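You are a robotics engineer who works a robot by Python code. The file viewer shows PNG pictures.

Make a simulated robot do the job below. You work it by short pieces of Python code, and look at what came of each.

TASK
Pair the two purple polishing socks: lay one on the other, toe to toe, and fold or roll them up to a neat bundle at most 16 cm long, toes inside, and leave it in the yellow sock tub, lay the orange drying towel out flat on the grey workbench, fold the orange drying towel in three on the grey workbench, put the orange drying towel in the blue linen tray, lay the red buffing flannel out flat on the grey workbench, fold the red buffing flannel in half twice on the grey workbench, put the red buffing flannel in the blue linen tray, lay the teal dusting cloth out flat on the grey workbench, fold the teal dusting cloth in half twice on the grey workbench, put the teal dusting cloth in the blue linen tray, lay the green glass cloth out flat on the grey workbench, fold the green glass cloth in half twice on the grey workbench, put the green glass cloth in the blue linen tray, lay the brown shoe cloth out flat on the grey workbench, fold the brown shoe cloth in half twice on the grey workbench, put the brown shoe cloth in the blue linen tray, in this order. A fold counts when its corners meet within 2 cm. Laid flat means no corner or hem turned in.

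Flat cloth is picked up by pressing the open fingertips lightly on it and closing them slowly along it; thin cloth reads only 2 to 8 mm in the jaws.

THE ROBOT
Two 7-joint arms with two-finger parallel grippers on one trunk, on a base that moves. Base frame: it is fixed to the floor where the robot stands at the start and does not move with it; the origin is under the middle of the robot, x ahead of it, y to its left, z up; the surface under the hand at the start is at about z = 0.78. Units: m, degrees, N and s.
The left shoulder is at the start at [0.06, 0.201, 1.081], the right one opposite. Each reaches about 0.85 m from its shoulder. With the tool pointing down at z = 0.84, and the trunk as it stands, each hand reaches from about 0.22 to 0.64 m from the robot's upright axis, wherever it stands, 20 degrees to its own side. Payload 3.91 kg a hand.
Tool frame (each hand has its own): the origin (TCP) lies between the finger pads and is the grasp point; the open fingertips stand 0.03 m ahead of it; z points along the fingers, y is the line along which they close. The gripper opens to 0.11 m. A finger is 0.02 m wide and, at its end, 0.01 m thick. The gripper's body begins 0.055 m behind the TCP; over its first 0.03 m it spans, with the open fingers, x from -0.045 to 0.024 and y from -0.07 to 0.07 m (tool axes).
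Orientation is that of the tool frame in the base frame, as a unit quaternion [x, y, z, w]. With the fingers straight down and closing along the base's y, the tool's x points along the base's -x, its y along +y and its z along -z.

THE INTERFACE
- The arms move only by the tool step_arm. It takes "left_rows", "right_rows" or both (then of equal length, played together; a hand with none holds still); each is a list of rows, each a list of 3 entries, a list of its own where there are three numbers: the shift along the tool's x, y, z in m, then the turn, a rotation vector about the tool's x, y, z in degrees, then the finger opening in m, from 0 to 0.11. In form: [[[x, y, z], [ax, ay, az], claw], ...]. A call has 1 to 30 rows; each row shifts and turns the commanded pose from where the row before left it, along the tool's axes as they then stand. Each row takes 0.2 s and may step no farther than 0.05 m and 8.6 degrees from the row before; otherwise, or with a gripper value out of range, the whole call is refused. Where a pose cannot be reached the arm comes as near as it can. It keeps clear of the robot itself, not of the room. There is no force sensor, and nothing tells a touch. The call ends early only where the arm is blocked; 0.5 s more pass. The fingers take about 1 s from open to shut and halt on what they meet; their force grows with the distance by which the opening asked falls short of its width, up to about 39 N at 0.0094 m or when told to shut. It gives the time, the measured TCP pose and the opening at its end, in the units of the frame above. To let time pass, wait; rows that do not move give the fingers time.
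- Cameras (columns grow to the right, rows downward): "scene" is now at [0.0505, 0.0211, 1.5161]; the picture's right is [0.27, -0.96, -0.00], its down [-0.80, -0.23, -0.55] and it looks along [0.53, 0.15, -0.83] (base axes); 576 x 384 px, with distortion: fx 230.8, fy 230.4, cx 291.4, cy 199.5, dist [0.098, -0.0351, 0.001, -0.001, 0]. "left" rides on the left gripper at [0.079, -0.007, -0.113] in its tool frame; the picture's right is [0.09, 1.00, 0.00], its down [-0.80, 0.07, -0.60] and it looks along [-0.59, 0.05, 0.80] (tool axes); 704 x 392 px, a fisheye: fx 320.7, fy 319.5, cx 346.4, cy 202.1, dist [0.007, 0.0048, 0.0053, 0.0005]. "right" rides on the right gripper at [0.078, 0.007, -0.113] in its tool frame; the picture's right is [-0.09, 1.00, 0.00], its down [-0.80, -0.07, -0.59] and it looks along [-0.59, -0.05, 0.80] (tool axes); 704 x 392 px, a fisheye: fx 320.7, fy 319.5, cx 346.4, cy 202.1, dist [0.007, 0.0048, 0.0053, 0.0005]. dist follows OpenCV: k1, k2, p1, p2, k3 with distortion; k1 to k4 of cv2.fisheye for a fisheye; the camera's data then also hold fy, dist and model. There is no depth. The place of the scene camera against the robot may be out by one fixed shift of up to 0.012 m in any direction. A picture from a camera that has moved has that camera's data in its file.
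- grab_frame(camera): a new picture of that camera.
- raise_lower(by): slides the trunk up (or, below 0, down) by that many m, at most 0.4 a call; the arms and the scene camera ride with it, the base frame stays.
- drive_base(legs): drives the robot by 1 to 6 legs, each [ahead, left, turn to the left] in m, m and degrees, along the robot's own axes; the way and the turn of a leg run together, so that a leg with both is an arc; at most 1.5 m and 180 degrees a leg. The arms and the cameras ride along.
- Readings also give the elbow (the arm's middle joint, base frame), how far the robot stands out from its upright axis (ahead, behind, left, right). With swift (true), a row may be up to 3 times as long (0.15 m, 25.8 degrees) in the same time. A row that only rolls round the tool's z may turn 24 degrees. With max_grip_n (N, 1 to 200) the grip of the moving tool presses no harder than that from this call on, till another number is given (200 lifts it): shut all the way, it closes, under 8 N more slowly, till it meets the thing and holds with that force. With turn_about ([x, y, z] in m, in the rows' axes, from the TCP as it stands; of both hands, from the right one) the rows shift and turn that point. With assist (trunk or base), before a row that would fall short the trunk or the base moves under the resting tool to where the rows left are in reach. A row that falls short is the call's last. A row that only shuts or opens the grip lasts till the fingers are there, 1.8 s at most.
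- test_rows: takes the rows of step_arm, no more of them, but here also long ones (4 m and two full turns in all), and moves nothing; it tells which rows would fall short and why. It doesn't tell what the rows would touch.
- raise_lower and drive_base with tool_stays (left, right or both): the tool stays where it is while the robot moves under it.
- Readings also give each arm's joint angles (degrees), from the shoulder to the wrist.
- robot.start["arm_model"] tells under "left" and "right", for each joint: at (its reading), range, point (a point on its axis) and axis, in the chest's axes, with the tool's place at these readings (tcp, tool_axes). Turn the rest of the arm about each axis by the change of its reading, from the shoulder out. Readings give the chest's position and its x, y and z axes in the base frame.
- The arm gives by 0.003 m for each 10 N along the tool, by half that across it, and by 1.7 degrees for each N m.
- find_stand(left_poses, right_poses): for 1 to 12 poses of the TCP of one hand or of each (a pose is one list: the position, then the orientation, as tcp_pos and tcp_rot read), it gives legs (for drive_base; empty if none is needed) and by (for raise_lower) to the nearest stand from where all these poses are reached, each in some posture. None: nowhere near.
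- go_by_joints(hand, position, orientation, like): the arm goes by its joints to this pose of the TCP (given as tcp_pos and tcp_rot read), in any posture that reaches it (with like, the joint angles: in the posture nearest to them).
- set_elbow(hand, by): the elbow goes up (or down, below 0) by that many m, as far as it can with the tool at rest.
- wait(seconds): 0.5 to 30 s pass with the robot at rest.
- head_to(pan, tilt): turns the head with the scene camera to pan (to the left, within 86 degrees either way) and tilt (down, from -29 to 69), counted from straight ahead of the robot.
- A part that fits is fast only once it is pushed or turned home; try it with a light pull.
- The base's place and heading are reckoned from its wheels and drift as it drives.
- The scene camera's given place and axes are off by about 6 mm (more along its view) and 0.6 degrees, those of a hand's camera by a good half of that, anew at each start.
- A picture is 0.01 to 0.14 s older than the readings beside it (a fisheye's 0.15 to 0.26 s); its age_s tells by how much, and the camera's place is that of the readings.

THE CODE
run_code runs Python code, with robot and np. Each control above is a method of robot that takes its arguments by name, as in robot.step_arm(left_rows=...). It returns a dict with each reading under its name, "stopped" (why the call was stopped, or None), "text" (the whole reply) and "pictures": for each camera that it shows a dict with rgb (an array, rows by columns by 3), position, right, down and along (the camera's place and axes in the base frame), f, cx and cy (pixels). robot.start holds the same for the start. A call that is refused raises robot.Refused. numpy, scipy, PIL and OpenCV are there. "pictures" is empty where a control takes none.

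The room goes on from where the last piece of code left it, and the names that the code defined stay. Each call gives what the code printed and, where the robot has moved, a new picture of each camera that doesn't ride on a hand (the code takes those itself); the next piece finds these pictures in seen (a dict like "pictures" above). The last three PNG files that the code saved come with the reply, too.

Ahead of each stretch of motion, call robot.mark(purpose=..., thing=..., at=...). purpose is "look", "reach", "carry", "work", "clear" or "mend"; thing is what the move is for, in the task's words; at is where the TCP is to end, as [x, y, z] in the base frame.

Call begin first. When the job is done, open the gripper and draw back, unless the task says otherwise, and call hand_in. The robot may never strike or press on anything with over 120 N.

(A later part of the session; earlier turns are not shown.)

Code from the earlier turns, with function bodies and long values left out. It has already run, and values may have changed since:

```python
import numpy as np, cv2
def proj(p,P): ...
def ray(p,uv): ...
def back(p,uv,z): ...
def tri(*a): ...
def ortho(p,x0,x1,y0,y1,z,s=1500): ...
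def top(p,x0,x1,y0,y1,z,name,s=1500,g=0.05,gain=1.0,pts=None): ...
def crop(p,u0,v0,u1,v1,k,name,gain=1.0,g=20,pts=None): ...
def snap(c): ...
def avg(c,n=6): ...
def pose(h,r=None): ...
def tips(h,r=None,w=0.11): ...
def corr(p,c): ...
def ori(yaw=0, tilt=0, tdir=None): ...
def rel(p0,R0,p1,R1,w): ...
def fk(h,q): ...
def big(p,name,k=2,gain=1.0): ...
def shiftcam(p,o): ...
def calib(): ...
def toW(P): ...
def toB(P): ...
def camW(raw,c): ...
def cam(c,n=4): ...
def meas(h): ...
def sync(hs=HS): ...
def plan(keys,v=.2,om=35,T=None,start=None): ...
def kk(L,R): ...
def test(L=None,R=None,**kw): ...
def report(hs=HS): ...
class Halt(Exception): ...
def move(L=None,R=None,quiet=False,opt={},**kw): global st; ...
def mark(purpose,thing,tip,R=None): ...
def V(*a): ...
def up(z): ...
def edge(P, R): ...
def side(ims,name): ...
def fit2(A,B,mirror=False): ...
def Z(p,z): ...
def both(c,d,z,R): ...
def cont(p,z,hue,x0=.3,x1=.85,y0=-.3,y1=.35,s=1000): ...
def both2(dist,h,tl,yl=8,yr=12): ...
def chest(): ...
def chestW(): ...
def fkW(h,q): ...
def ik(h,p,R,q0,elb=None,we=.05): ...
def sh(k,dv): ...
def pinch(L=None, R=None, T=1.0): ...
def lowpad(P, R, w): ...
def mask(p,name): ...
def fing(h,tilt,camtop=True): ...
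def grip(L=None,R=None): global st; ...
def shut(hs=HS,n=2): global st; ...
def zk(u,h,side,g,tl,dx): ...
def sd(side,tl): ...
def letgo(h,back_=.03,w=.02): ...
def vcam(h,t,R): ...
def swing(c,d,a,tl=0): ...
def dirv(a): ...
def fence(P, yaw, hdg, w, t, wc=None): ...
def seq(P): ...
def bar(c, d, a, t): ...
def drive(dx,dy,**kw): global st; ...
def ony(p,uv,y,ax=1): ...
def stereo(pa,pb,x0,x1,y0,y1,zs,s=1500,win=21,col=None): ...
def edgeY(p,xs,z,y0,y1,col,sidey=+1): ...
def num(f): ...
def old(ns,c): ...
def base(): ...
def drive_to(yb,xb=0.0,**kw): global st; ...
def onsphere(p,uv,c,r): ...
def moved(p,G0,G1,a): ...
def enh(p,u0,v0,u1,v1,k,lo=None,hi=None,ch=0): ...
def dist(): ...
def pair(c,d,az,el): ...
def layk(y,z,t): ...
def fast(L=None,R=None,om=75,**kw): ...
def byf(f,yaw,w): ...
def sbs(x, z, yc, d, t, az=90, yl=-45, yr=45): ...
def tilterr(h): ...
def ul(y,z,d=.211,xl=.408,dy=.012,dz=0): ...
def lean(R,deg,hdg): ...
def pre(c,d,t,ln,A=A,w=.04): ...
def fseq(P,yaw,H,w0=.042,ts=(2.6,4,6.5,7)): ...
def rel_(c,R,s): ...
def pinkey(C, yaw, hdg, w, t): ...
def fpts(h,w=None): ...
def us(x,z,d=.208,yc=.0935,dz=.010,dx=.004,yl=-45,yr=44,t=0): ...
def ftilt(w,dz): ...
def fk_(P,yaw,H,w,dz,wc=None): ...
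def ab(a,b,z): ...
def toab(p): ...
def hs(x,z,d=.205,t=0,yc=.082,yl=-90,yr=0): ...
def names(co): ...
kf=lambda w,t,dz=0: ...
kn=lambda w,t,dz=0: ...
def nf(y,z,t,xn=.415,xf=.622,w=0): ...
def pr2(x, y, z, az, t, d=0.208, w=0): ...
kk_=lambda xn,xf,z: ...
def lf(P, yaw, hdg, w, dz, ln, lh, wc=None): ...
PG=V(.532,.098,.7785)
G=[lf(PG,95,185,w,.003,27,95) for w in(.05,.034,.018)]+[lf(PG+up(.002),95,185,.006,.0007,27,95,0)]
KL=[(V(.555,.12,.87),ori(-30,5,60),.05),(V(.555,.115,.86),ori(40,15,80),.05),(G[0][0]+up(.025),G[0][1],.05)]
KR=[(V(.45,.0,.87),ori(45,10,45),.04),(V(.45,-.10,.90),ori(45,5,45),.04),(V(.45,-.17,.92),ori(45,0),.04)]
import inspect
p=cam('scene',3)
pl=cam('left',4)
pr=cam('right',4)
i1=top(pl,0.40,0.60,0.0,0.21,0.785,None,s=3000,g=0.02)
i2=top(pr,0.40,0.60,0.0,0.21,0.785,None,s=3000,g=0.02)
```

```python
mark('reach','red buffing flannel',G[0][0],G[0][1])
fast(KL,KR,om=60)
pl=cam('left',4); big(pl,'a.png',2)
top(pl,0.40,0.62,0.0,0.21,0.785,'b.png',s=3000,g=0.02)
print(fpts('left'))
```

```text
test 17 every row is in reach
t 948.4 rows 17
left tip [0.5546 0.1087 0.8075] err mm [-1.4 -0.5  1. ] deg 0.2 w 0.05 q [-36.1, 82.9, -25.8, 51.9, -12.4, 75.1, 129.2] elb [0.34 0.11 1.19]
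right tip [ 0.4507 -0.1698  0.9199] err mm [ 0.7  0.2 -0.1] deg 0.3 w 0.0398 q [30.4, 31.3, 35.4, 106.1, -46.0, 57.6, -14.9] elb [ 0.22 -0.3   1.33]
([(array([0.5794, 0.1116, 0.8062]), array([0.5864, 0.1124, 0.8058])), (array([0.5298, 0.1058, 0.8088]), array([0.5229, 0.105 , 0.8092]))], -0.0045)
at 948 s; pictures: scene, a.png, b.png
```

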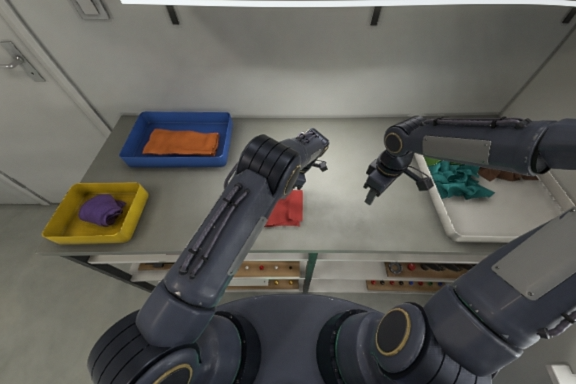

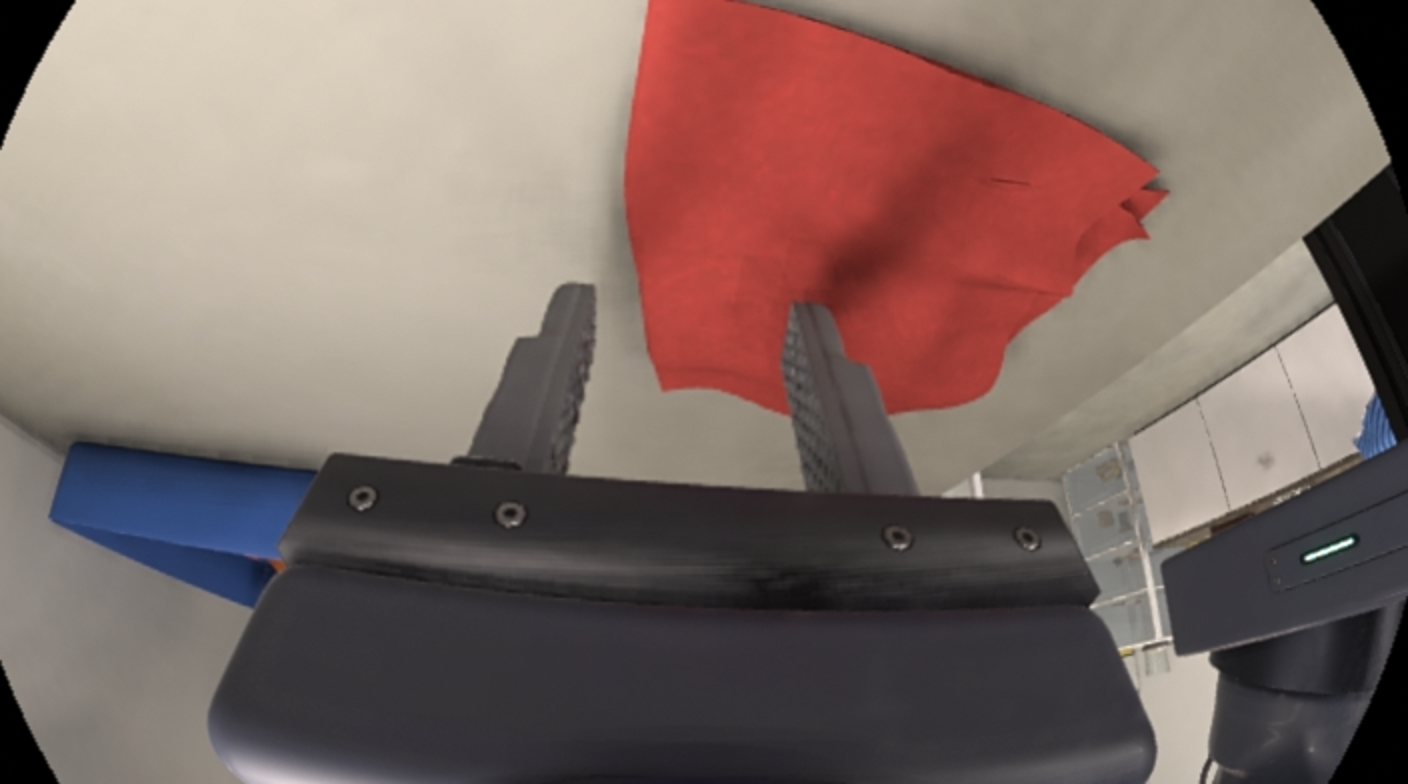

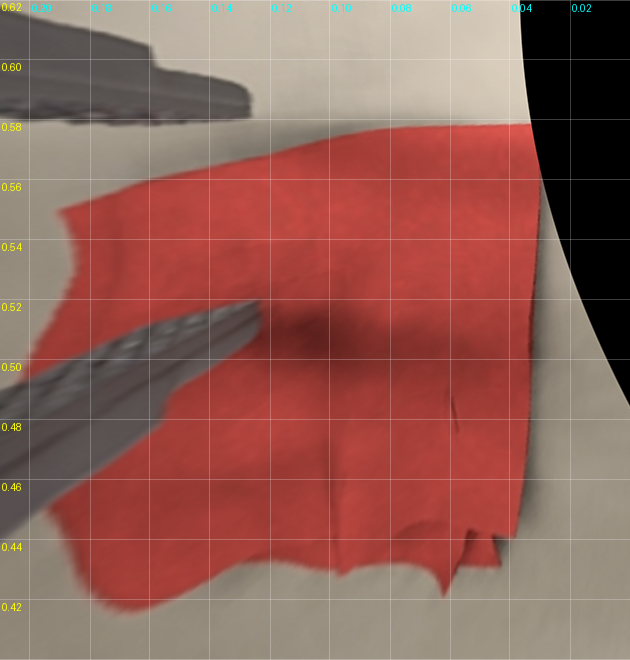

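```python
move([G[0]],v=0.06,quiet=True)
move([G[1],G[2]],T=[0.5,0.5])
pl=cam('left',4); big(pl,'a.png',2)
print(fpts('left'))
```

```text
t 951.4 rows 7
left tip [0.5423 0.1067 0.7843] err mm [ 2.2 -1.   2.4] deg 0.6 w 0.0192 q [-35.1, 85.5, -25.0, 50.7, -11.1, 76.0, 129.8] elb [0.34 0.11 1.18]
([(array([0.5518, 0.1081, 0.7834]), array([0.5587, 0.1091, 0.7827])), (array([0.5329, 0.1054, 0.7853]), array([0.526 , 0.1043, 0.786 ]))], -0.0045)
at 951 s; pictures: scene, a.png
```

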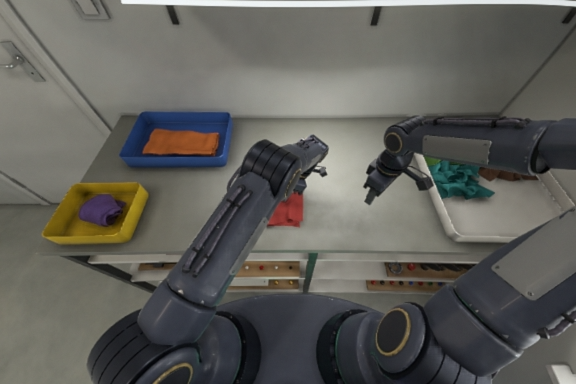

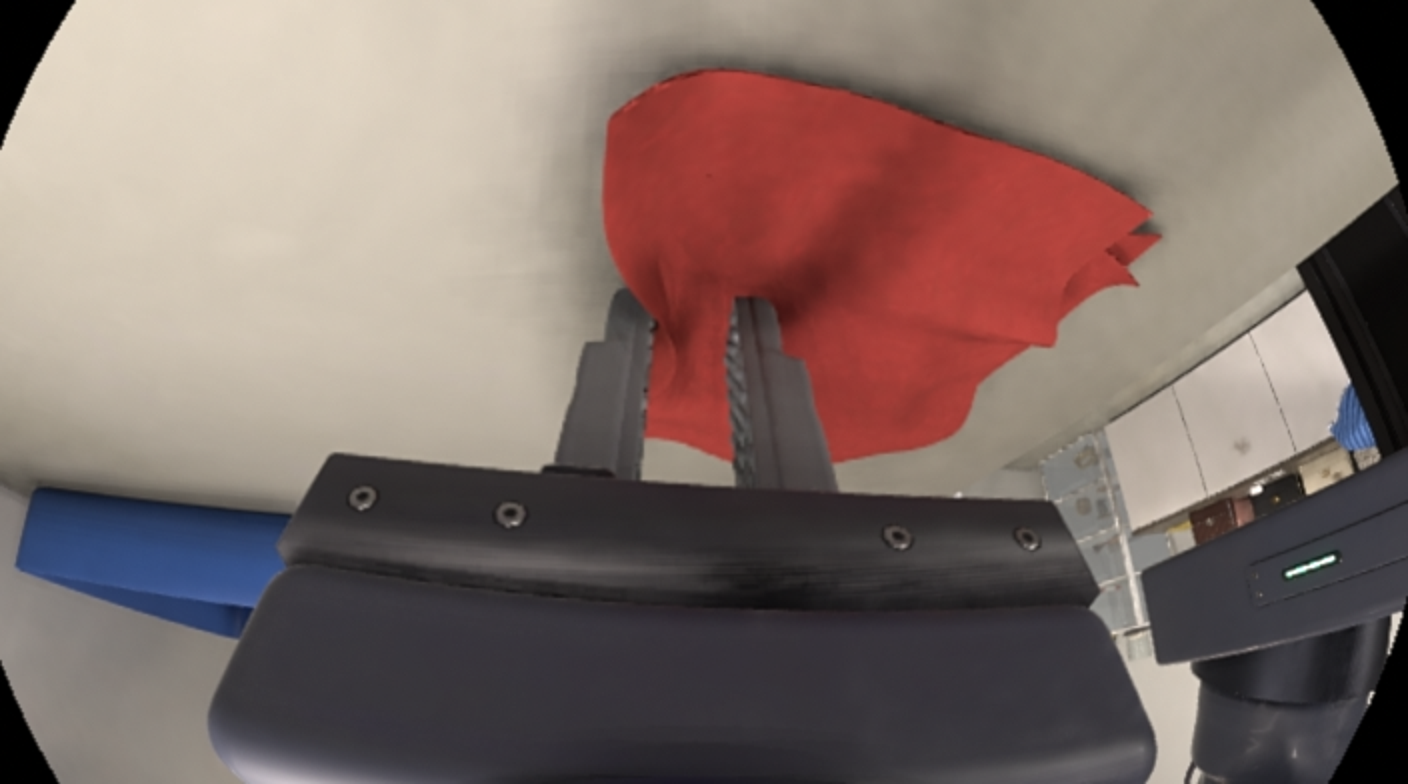

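```python
move([G[3]],T=[0.7],quiet=True)
print(meas('left') if False else '')
P0=G[3][0]; R0=G[3][1]
mark('carry','red buffing flannel',V(0.51,0.107,0.86),R0)
move([(P0+V(-0.004,0,0.02),R0,0),(P0+V(-0.025,0,0.07),ori(95,20,95),0)],v=0.09)
pl=cam('left',4); pr=cam('right',4); big(pl,'a.png',2); big(pr,'b.png',2)
```

```text
t 955.1 rows 6
left tip [0.5079 0.1068 0.8553] err mm [-1.3 -0.5  0.6] deg 0.2 w 0.002 q [-42.1, 67.1, -24.0, 75.2, -13.3, 62.2, 131.6] elb [0.29 0.13 1.27]
at 955 s; pictures: scene, a.png, b.png
```

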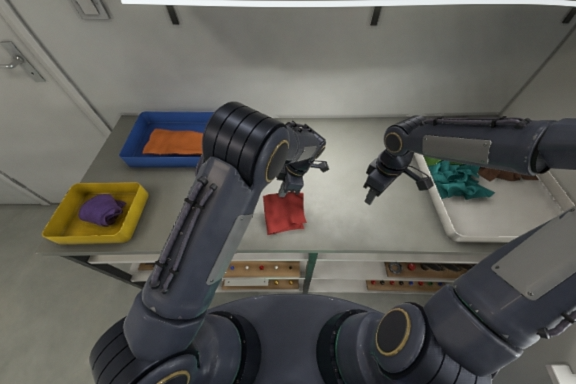

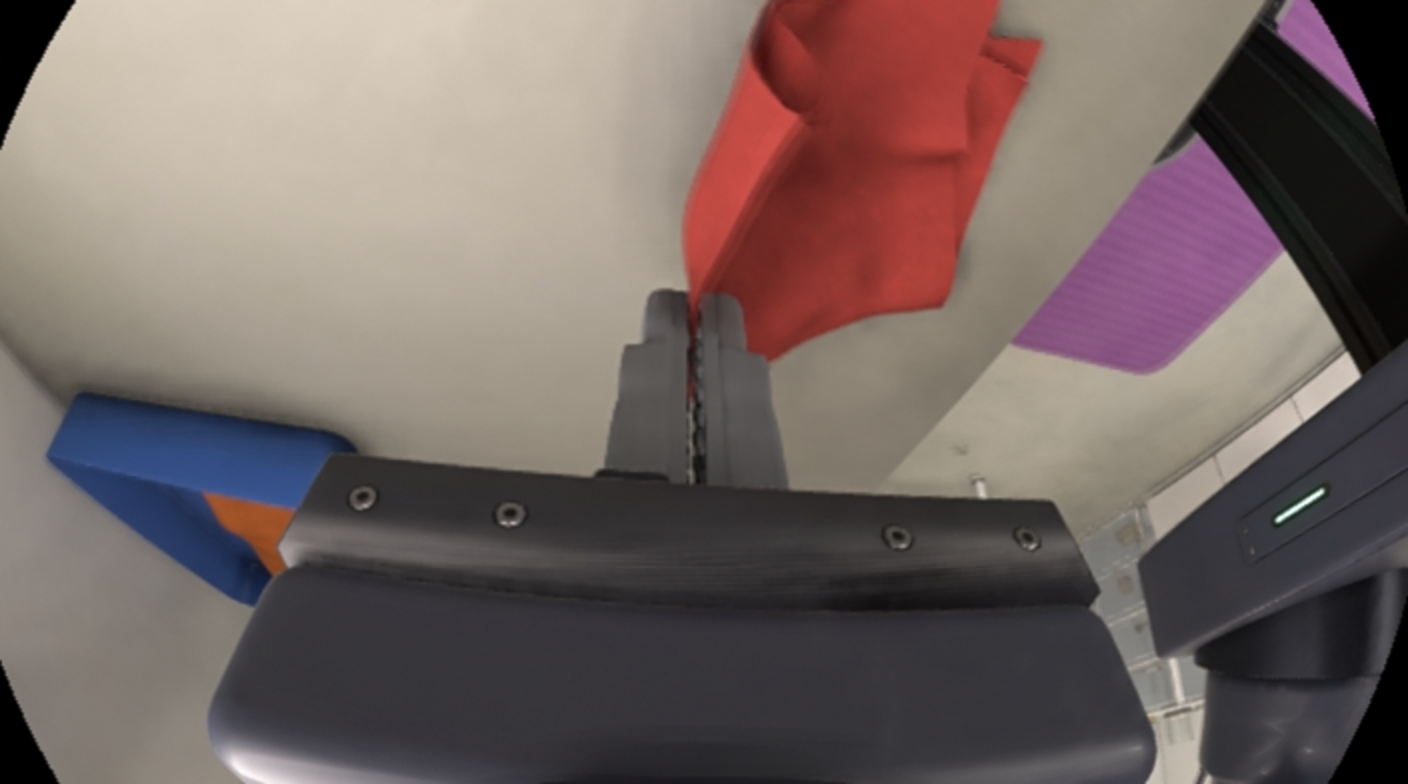

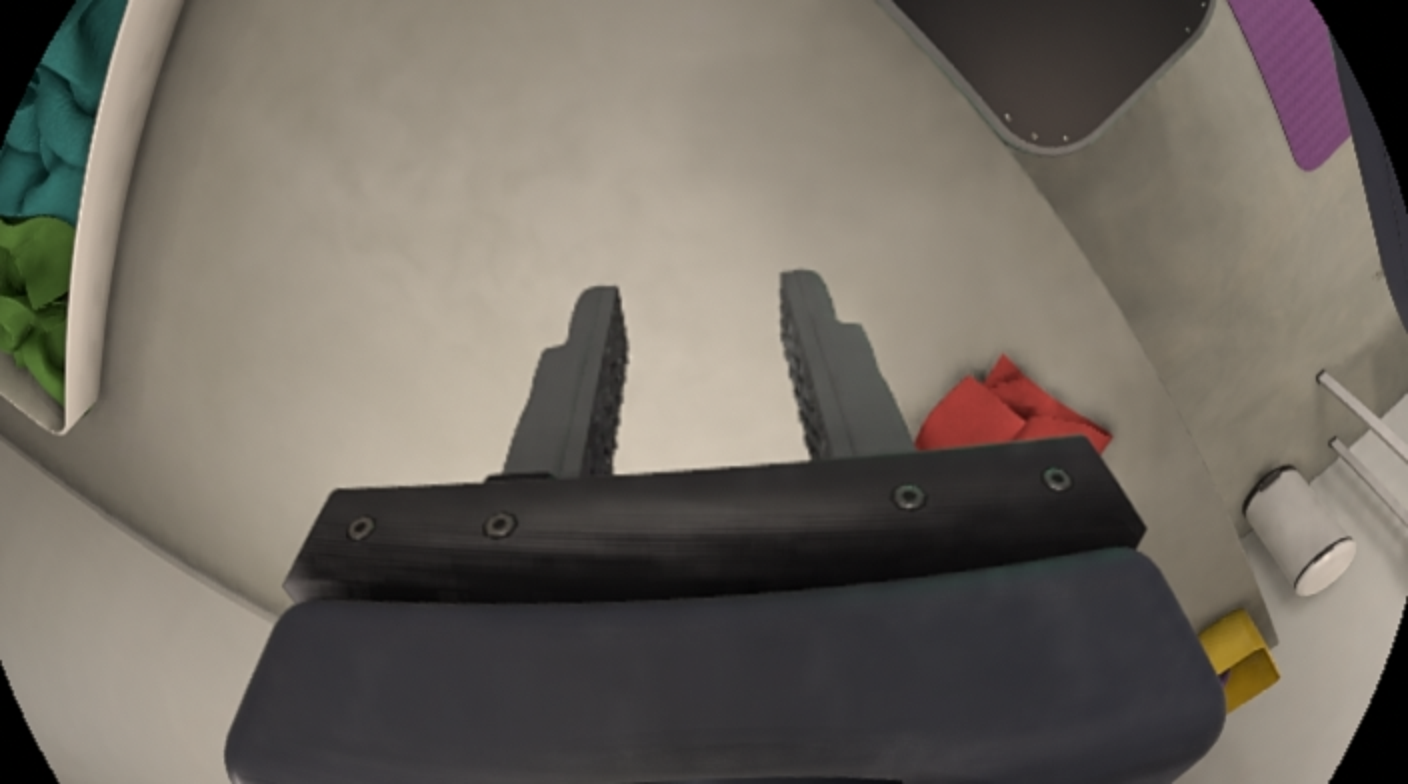

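```python
crop(pl,320,0,540,200,5,'a.png',gain=1.3)
ps=cam('scene',6); crop(ps,250,170,330,250,10,'b.png',gain=1.3)
crop(pr,440,160,580,240,8,'c.png',gain=1.3)
```

```text
at 955 s; pictures: a.png, b.png, c.png
```

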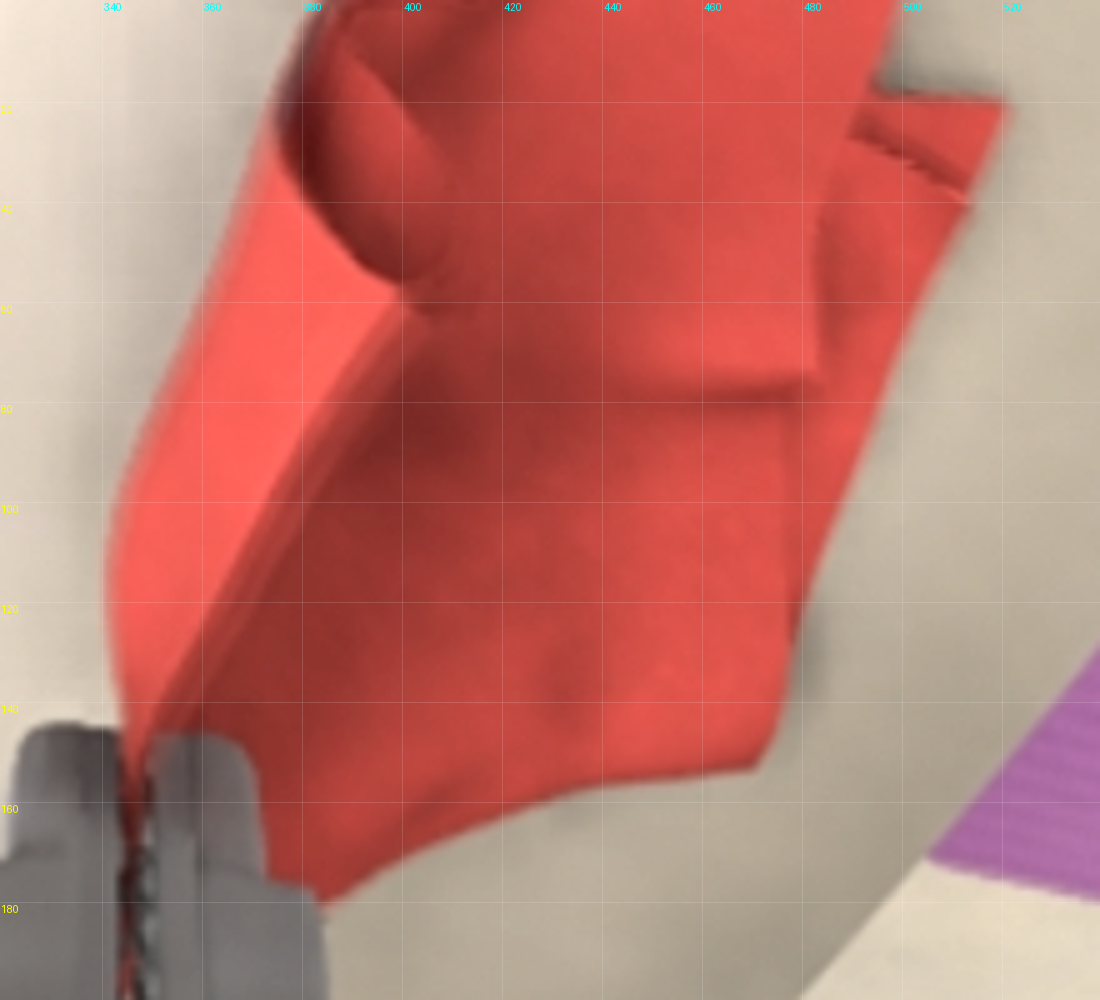

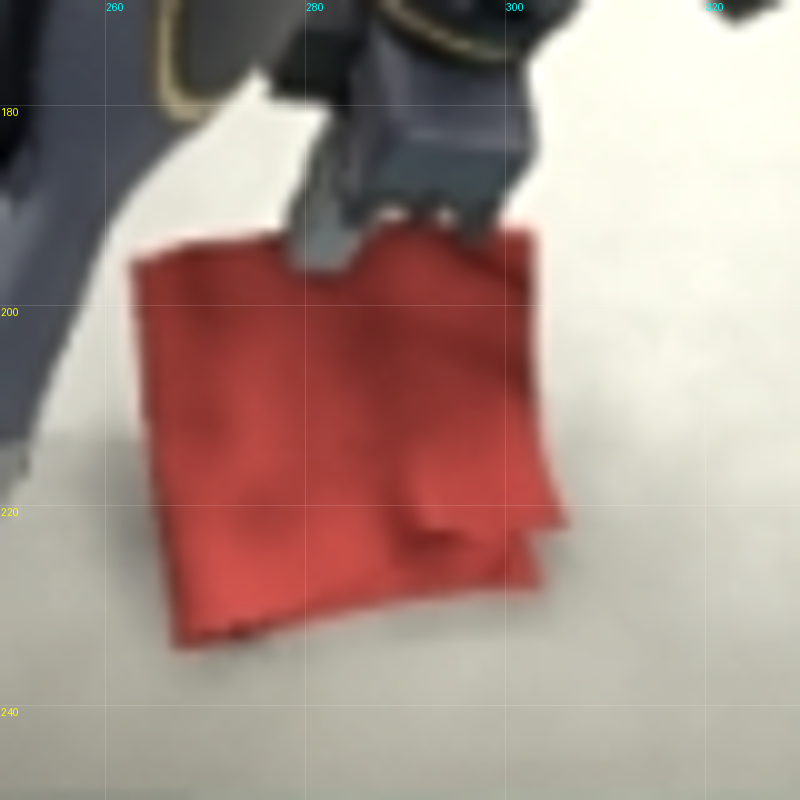

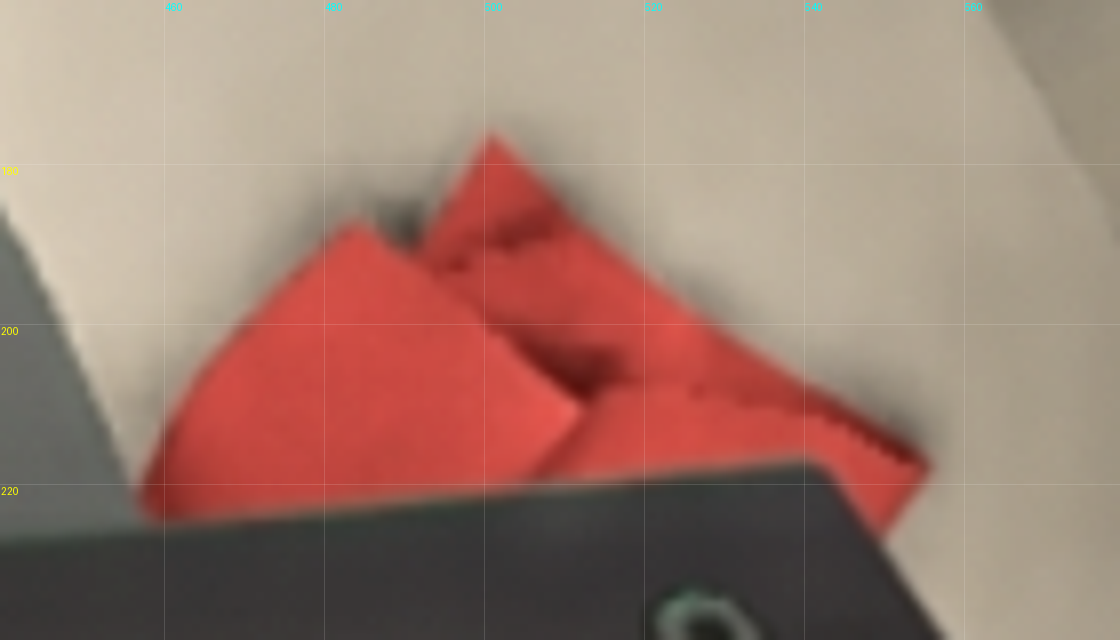

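```python
K=[(V(0.495,0.11,0.90),ori(95,14,95),0),(V(0.51,0.125,0.945),ori(80,14,75),0),(V(0.58,0.17,0.965),ori(40,22,35),0),(V(0.68,0.21,0.965),ori(0,28,0),0)]
print(test(K,None,v=0.15))
```

```text
test 17 every row is in reach
True
at 955 s; pictures: scene
```

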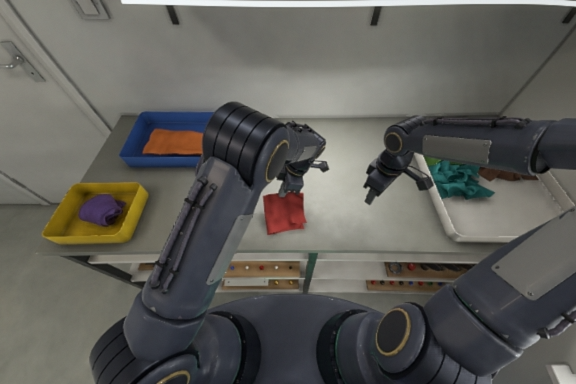

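```python
K=[(V(0.495,0.107,0.90),ori(95,14,95),0),(V(0.51,0.10,0.945),ori(82,14,75),0),(V(0.62,0.085,0.962),ori(42,24,30),0),(V(0.77,0.07,0.955),ori(0,32,0),0)]
if test(K,None,v=0.16):
    mark('carry','red buffing flannel',V(0.81,0.51,0.81),ori(0,30,0))
    move(K,None,v=0.16)
    pl=cam('left',4); big(pl,'a.png',2)
    ps=cam('scene',6); big(ps,'b.png',2)
```

```text
test 17 every row is in reach
t 959.2 rows 17
left tip [0.7683 0.071  0.956 ] err mm [-1.7  1.   1. ] deg 0.5 w 0.002 q [-22.6, 73.0, -3.3, 35.6, -33.3, 51.1, 33.0] elb [0.36 0.2  1.22]
at 960 s; pictures: scene, a.png, b.png
```

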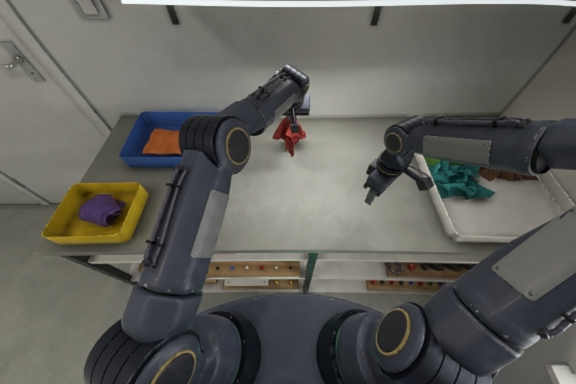

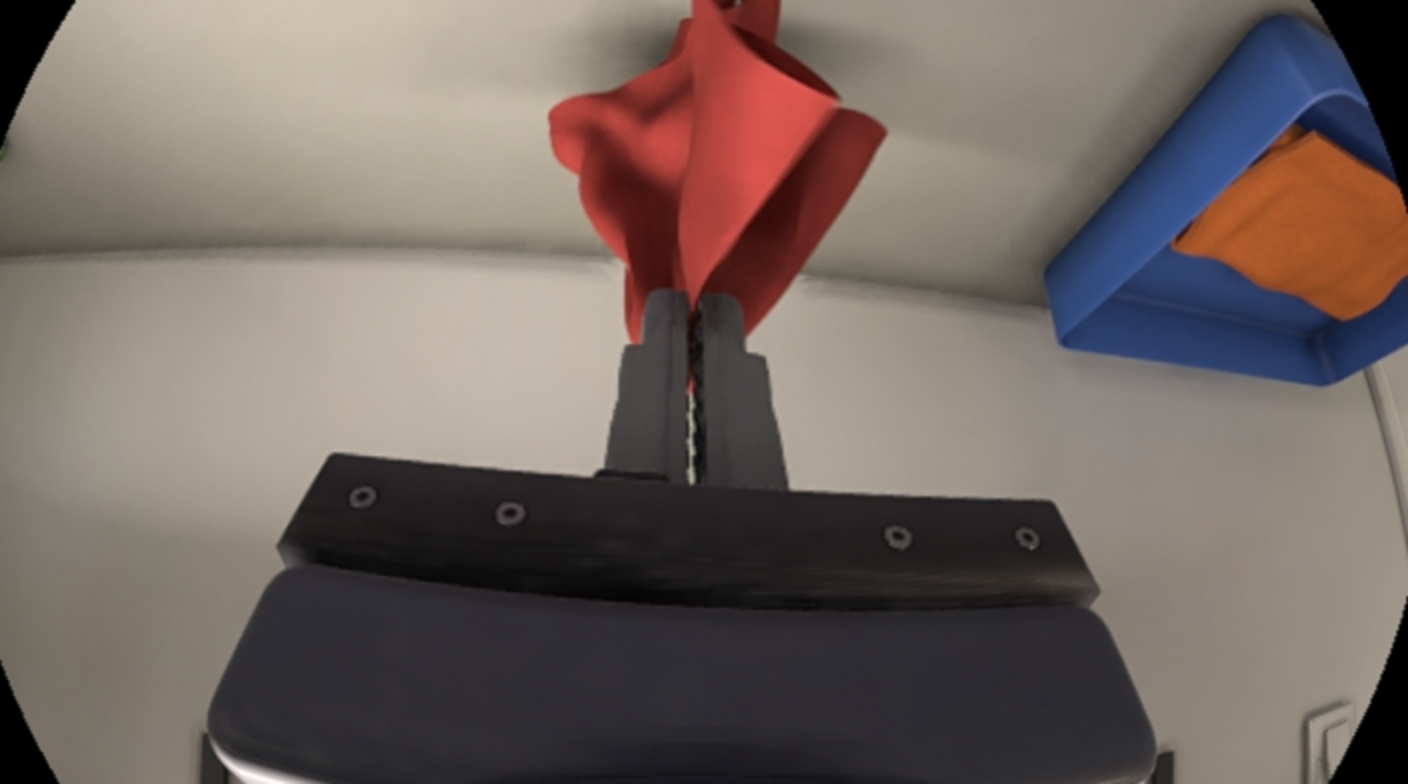

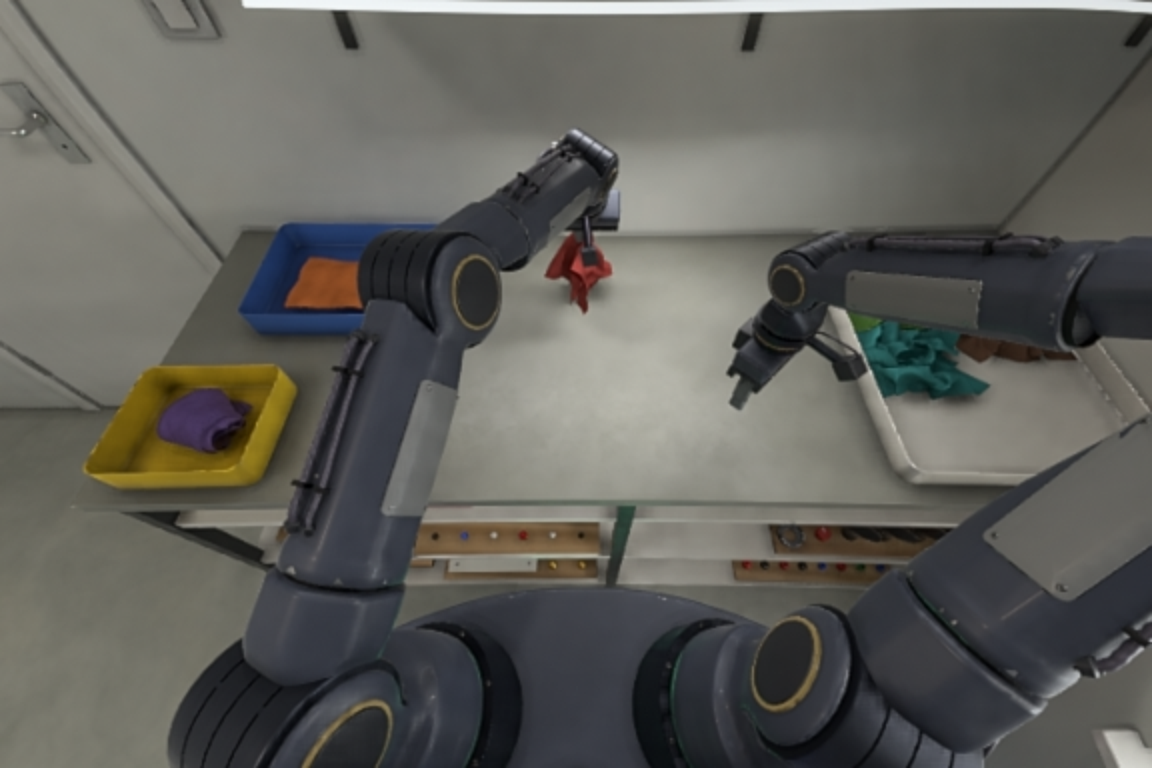

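```python
report(); print(base())
ps=cam('scene',8); crop(ps,260,105,320,165,14,'a.png',gain=1.3)
pl=cam('left',4); crop(pl,260,0,460,190,5,'b.png',gain=1.3)
pr=cam('right',4); big(pr,'c.png',2)
```

```text
left tip [0.7683 0.071  0.956 ] err mm [-1.7  1.   1. ] deg 0.5 w 0.002 q [-22.6, 73.0, -3.3, 35.6, -33.3, 51.1, 33.0] elb [0.36 0.2  1.22]
right tip [ 0.4502 -0.17    0.92  ] err mm [ 0.2 -0.   0. ] deg 0.3 w 0.0398 q [30.5, 31.2, 35.5, 106.1, -45.9, 57.6, -14.9] elb [ 0.22 -0.3   1.32]
(np.float64(0.004991894719413941), np.float64(0.08091527041980573), -0.09999999999999964)
at 960 s; pictures: a.png, b.png, c.png
```

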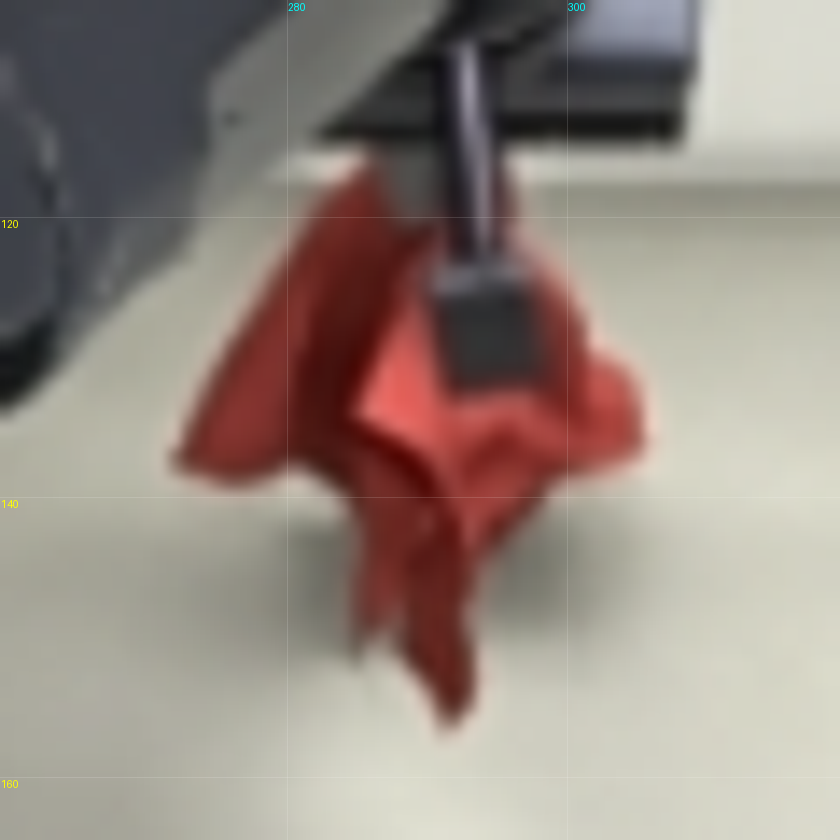

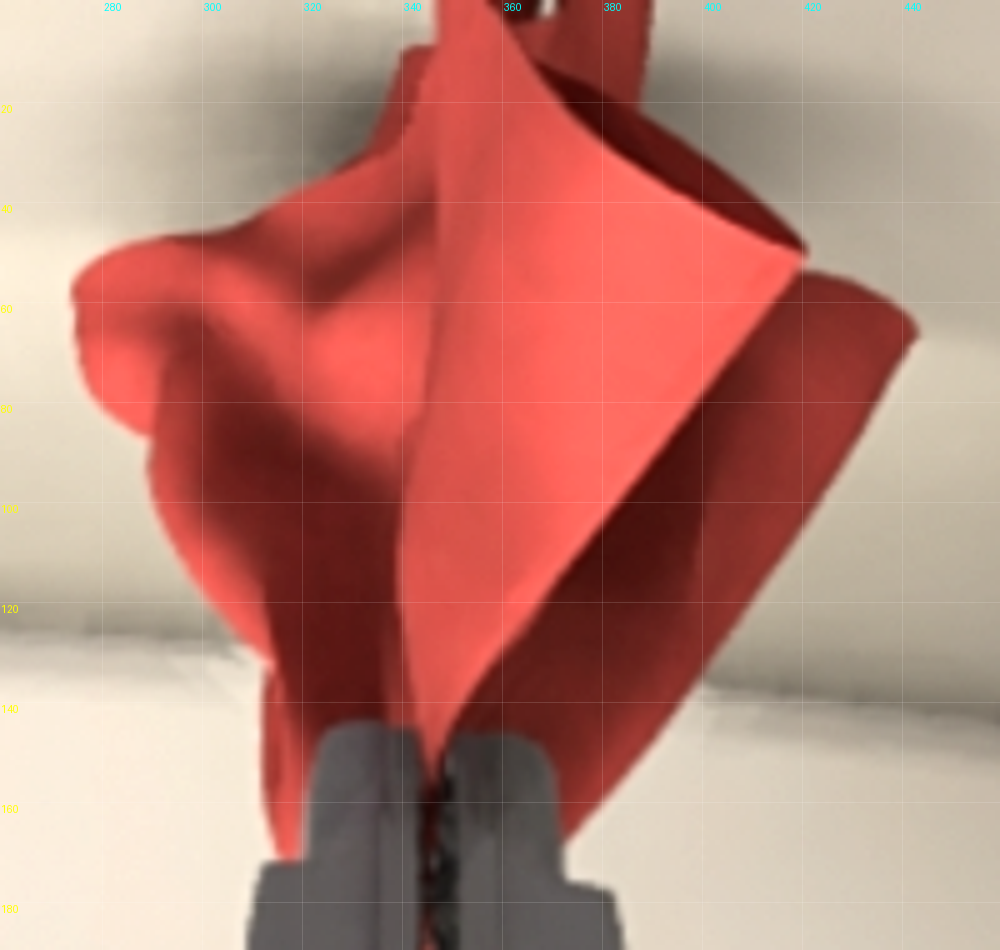

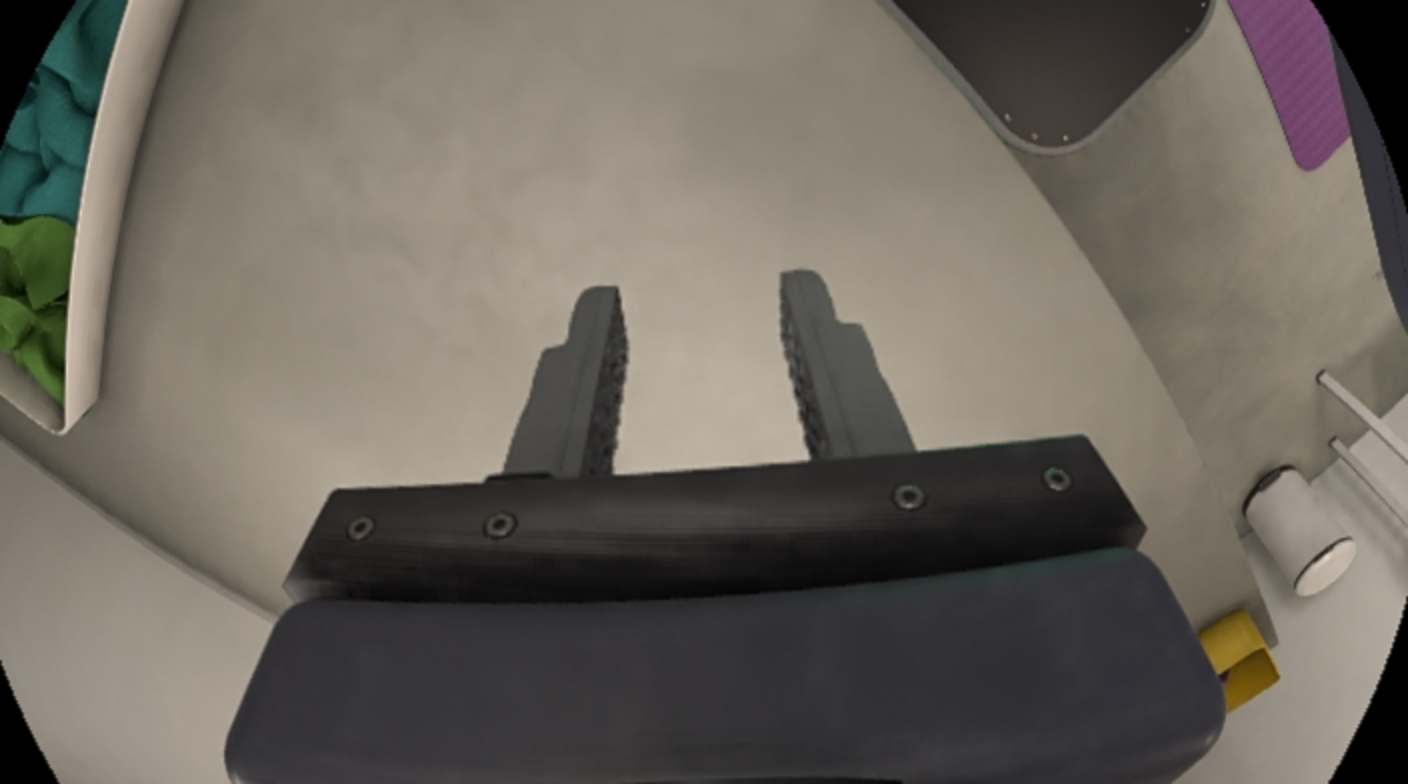

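```python
T0=V(0.7683,0.071,0.956)
for n,a,b in [('lump',(274,58),(305.5,136)),('flute',(443,67),(272,137.5)),('crease end',(421,50),(285,134))]:
    r=tri((pl,a),(ps,b)); print(n,r, np.linalg.norm(r[0]-T0) if isinstance(r,tuple) else np.linalg.norm(r-T0))
print(proj(ps,T0))
for uv in [(291.5,156.5),(286,150)]:
    for z in [0.785,0.80,0.82,0.84]:
        P=back(ps,uv,z); print(uv,z,P.round(3),np.linalg.norm(P-T0).round(3), np.round(proj(pl,P)))
print(pl['position'],ps['position'])
```

```text
lump (array([0.8089, 0.0104, 0.8389]), [0.0005, 0.0005]) 0.13790247404949096
flute (array([0.7943, 0.1476, 0.8449]), [0.0005, 0.0005]) 0.13744950700037417
crease end (array([0.6961, 0.0915, 0.9477]), [0.0004, 0.0004]) 0.07551716423125508
[290.8431 118.2494]
(291.5, 156.5) 0.785 [0.746 0.069 0.785] 0.172 [354. -34.]
(291.5, 156.5) 0.8 [0.732 0.069 0.8  ] 0.16 [356. -42.]
(291.5, 156.5) 0.82 [0.713 0.069 0.82 ] 0.147 [359. -54.]
(291.5, 156.5) 0.84 [0.694 0.069 0.84 ] 0.138 [362. -69.]
(286, 150) 0.785 [0.784 0.092 0.785] 0.173 [376.   5.]
(286, 150) 0.8 [0.769 0.092 0.8  ] 0.157 [379.  -0.]
(286, 150) 0.82 [0.749 0.091 0.82 ] 0.139 [383.  -8.]
(286, 150) 0.84 [0.729 0.091 0.84 ] 0.124 [389. -18.]
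[0.6218 0.0615 1.037 ] [0.069  0.0745 1.4974]
at 960 s; pictures: none, as the robot has not moved
```

```python
mark('carry','red buffing flannel',V(0.81,0.51,0.81),ori(0,30,0))
drive_to(0.28); sync(); print(base()); report()
ps=cam('scene',6); big(ps,'a.png',2)
pl=cam('left',4); big(pl,'b.png',2)
top(pl,0.66,1.0,0.25,0.75,0.80,'c.png',s=2000,g=0.05)
```

```text
stopped None t 961.6 base [-0.0013  0.2825  0.1   ]
left tip [0.762  0.2677 0.9576] err mm [-1.7  1.   1. ] deg 0.5 w 0.002 q [-22.4, 73.0, -2.9, 35.6, -33.0, 51.0, 32.6] elb [0.36 0.4  1.22]
right tip [0.4433 0.0275 0.9182] err mm [ 0.2 -0.  -0. ] deg 0.3 w 0.0398 q [30.1, 31.3, 35.3, 106.0, -46.2, 57.8, -14.6] elb [ 0.21 -0.1   1.32]
(np.float64(-0.0013241671284440612), np.float64(0.2824768425577855), 0.10000000000000142)
left tip [0.762  0.2677 0.9576] err mm [0. 0. 0.] deg 0.0 w 0.002 q [-22.4, 73.0, -2.9, 35.6, -33.0, 51.0, 32.6] elb [0.36 0.4  1.22]
right tip [0.4433 0.0275 0.9182] err mm [0. 0. 0.] deg 0.0 w 0.0398 q [30.1, 31.3, 35.3, 106.0, -46.2, 57.8, -14.6] elb [ 0.21 -0.1   1.32]
at 963 s; pictures: scene, a.png, b.png, c.png
```

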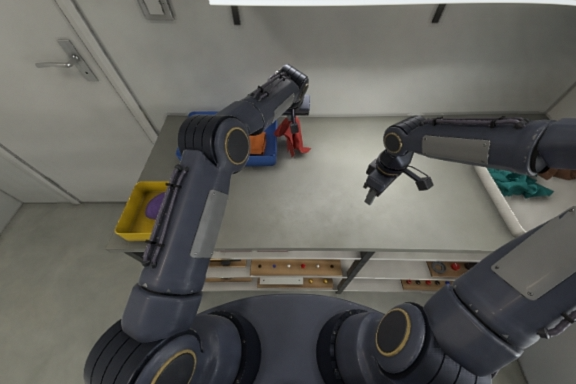

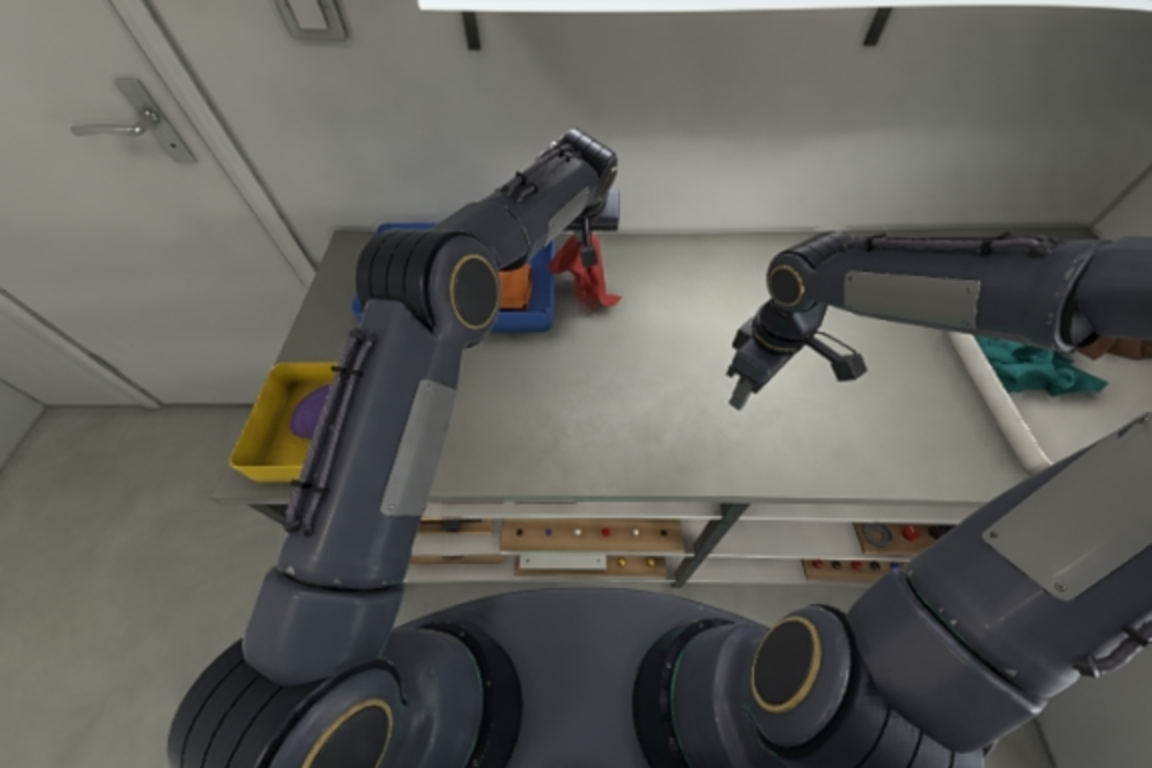

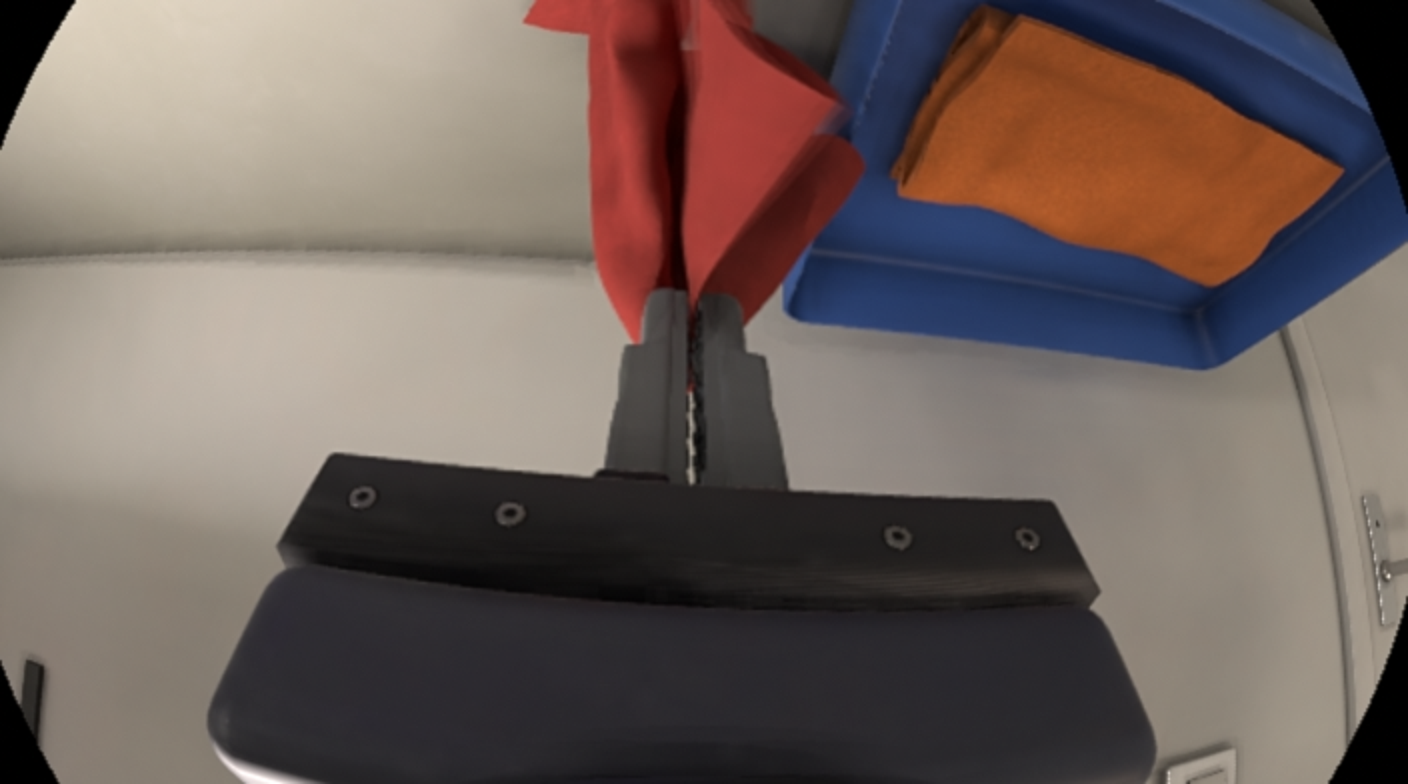

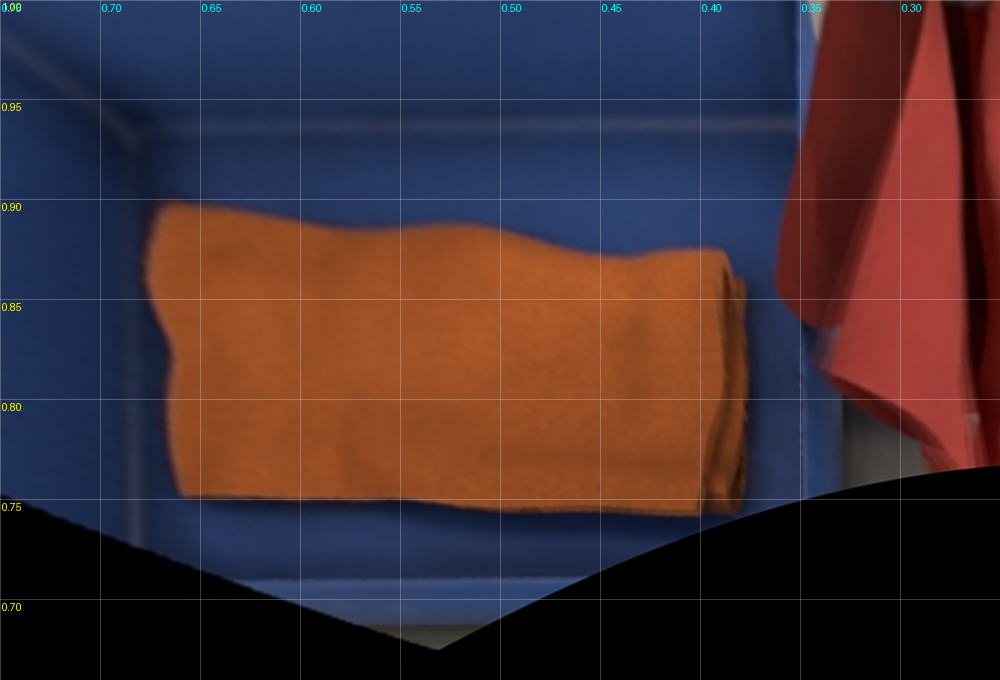

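```python
ps=cam('scene',8); crop(ps,260,105,320,165,14,'a.png',gain=1.3)
pl=cam('left',4); crop(pl,250,0,450,190,5,'b.png',gain=1.3)
```

```text
at 963 s; pictures: a.png, b.png
```

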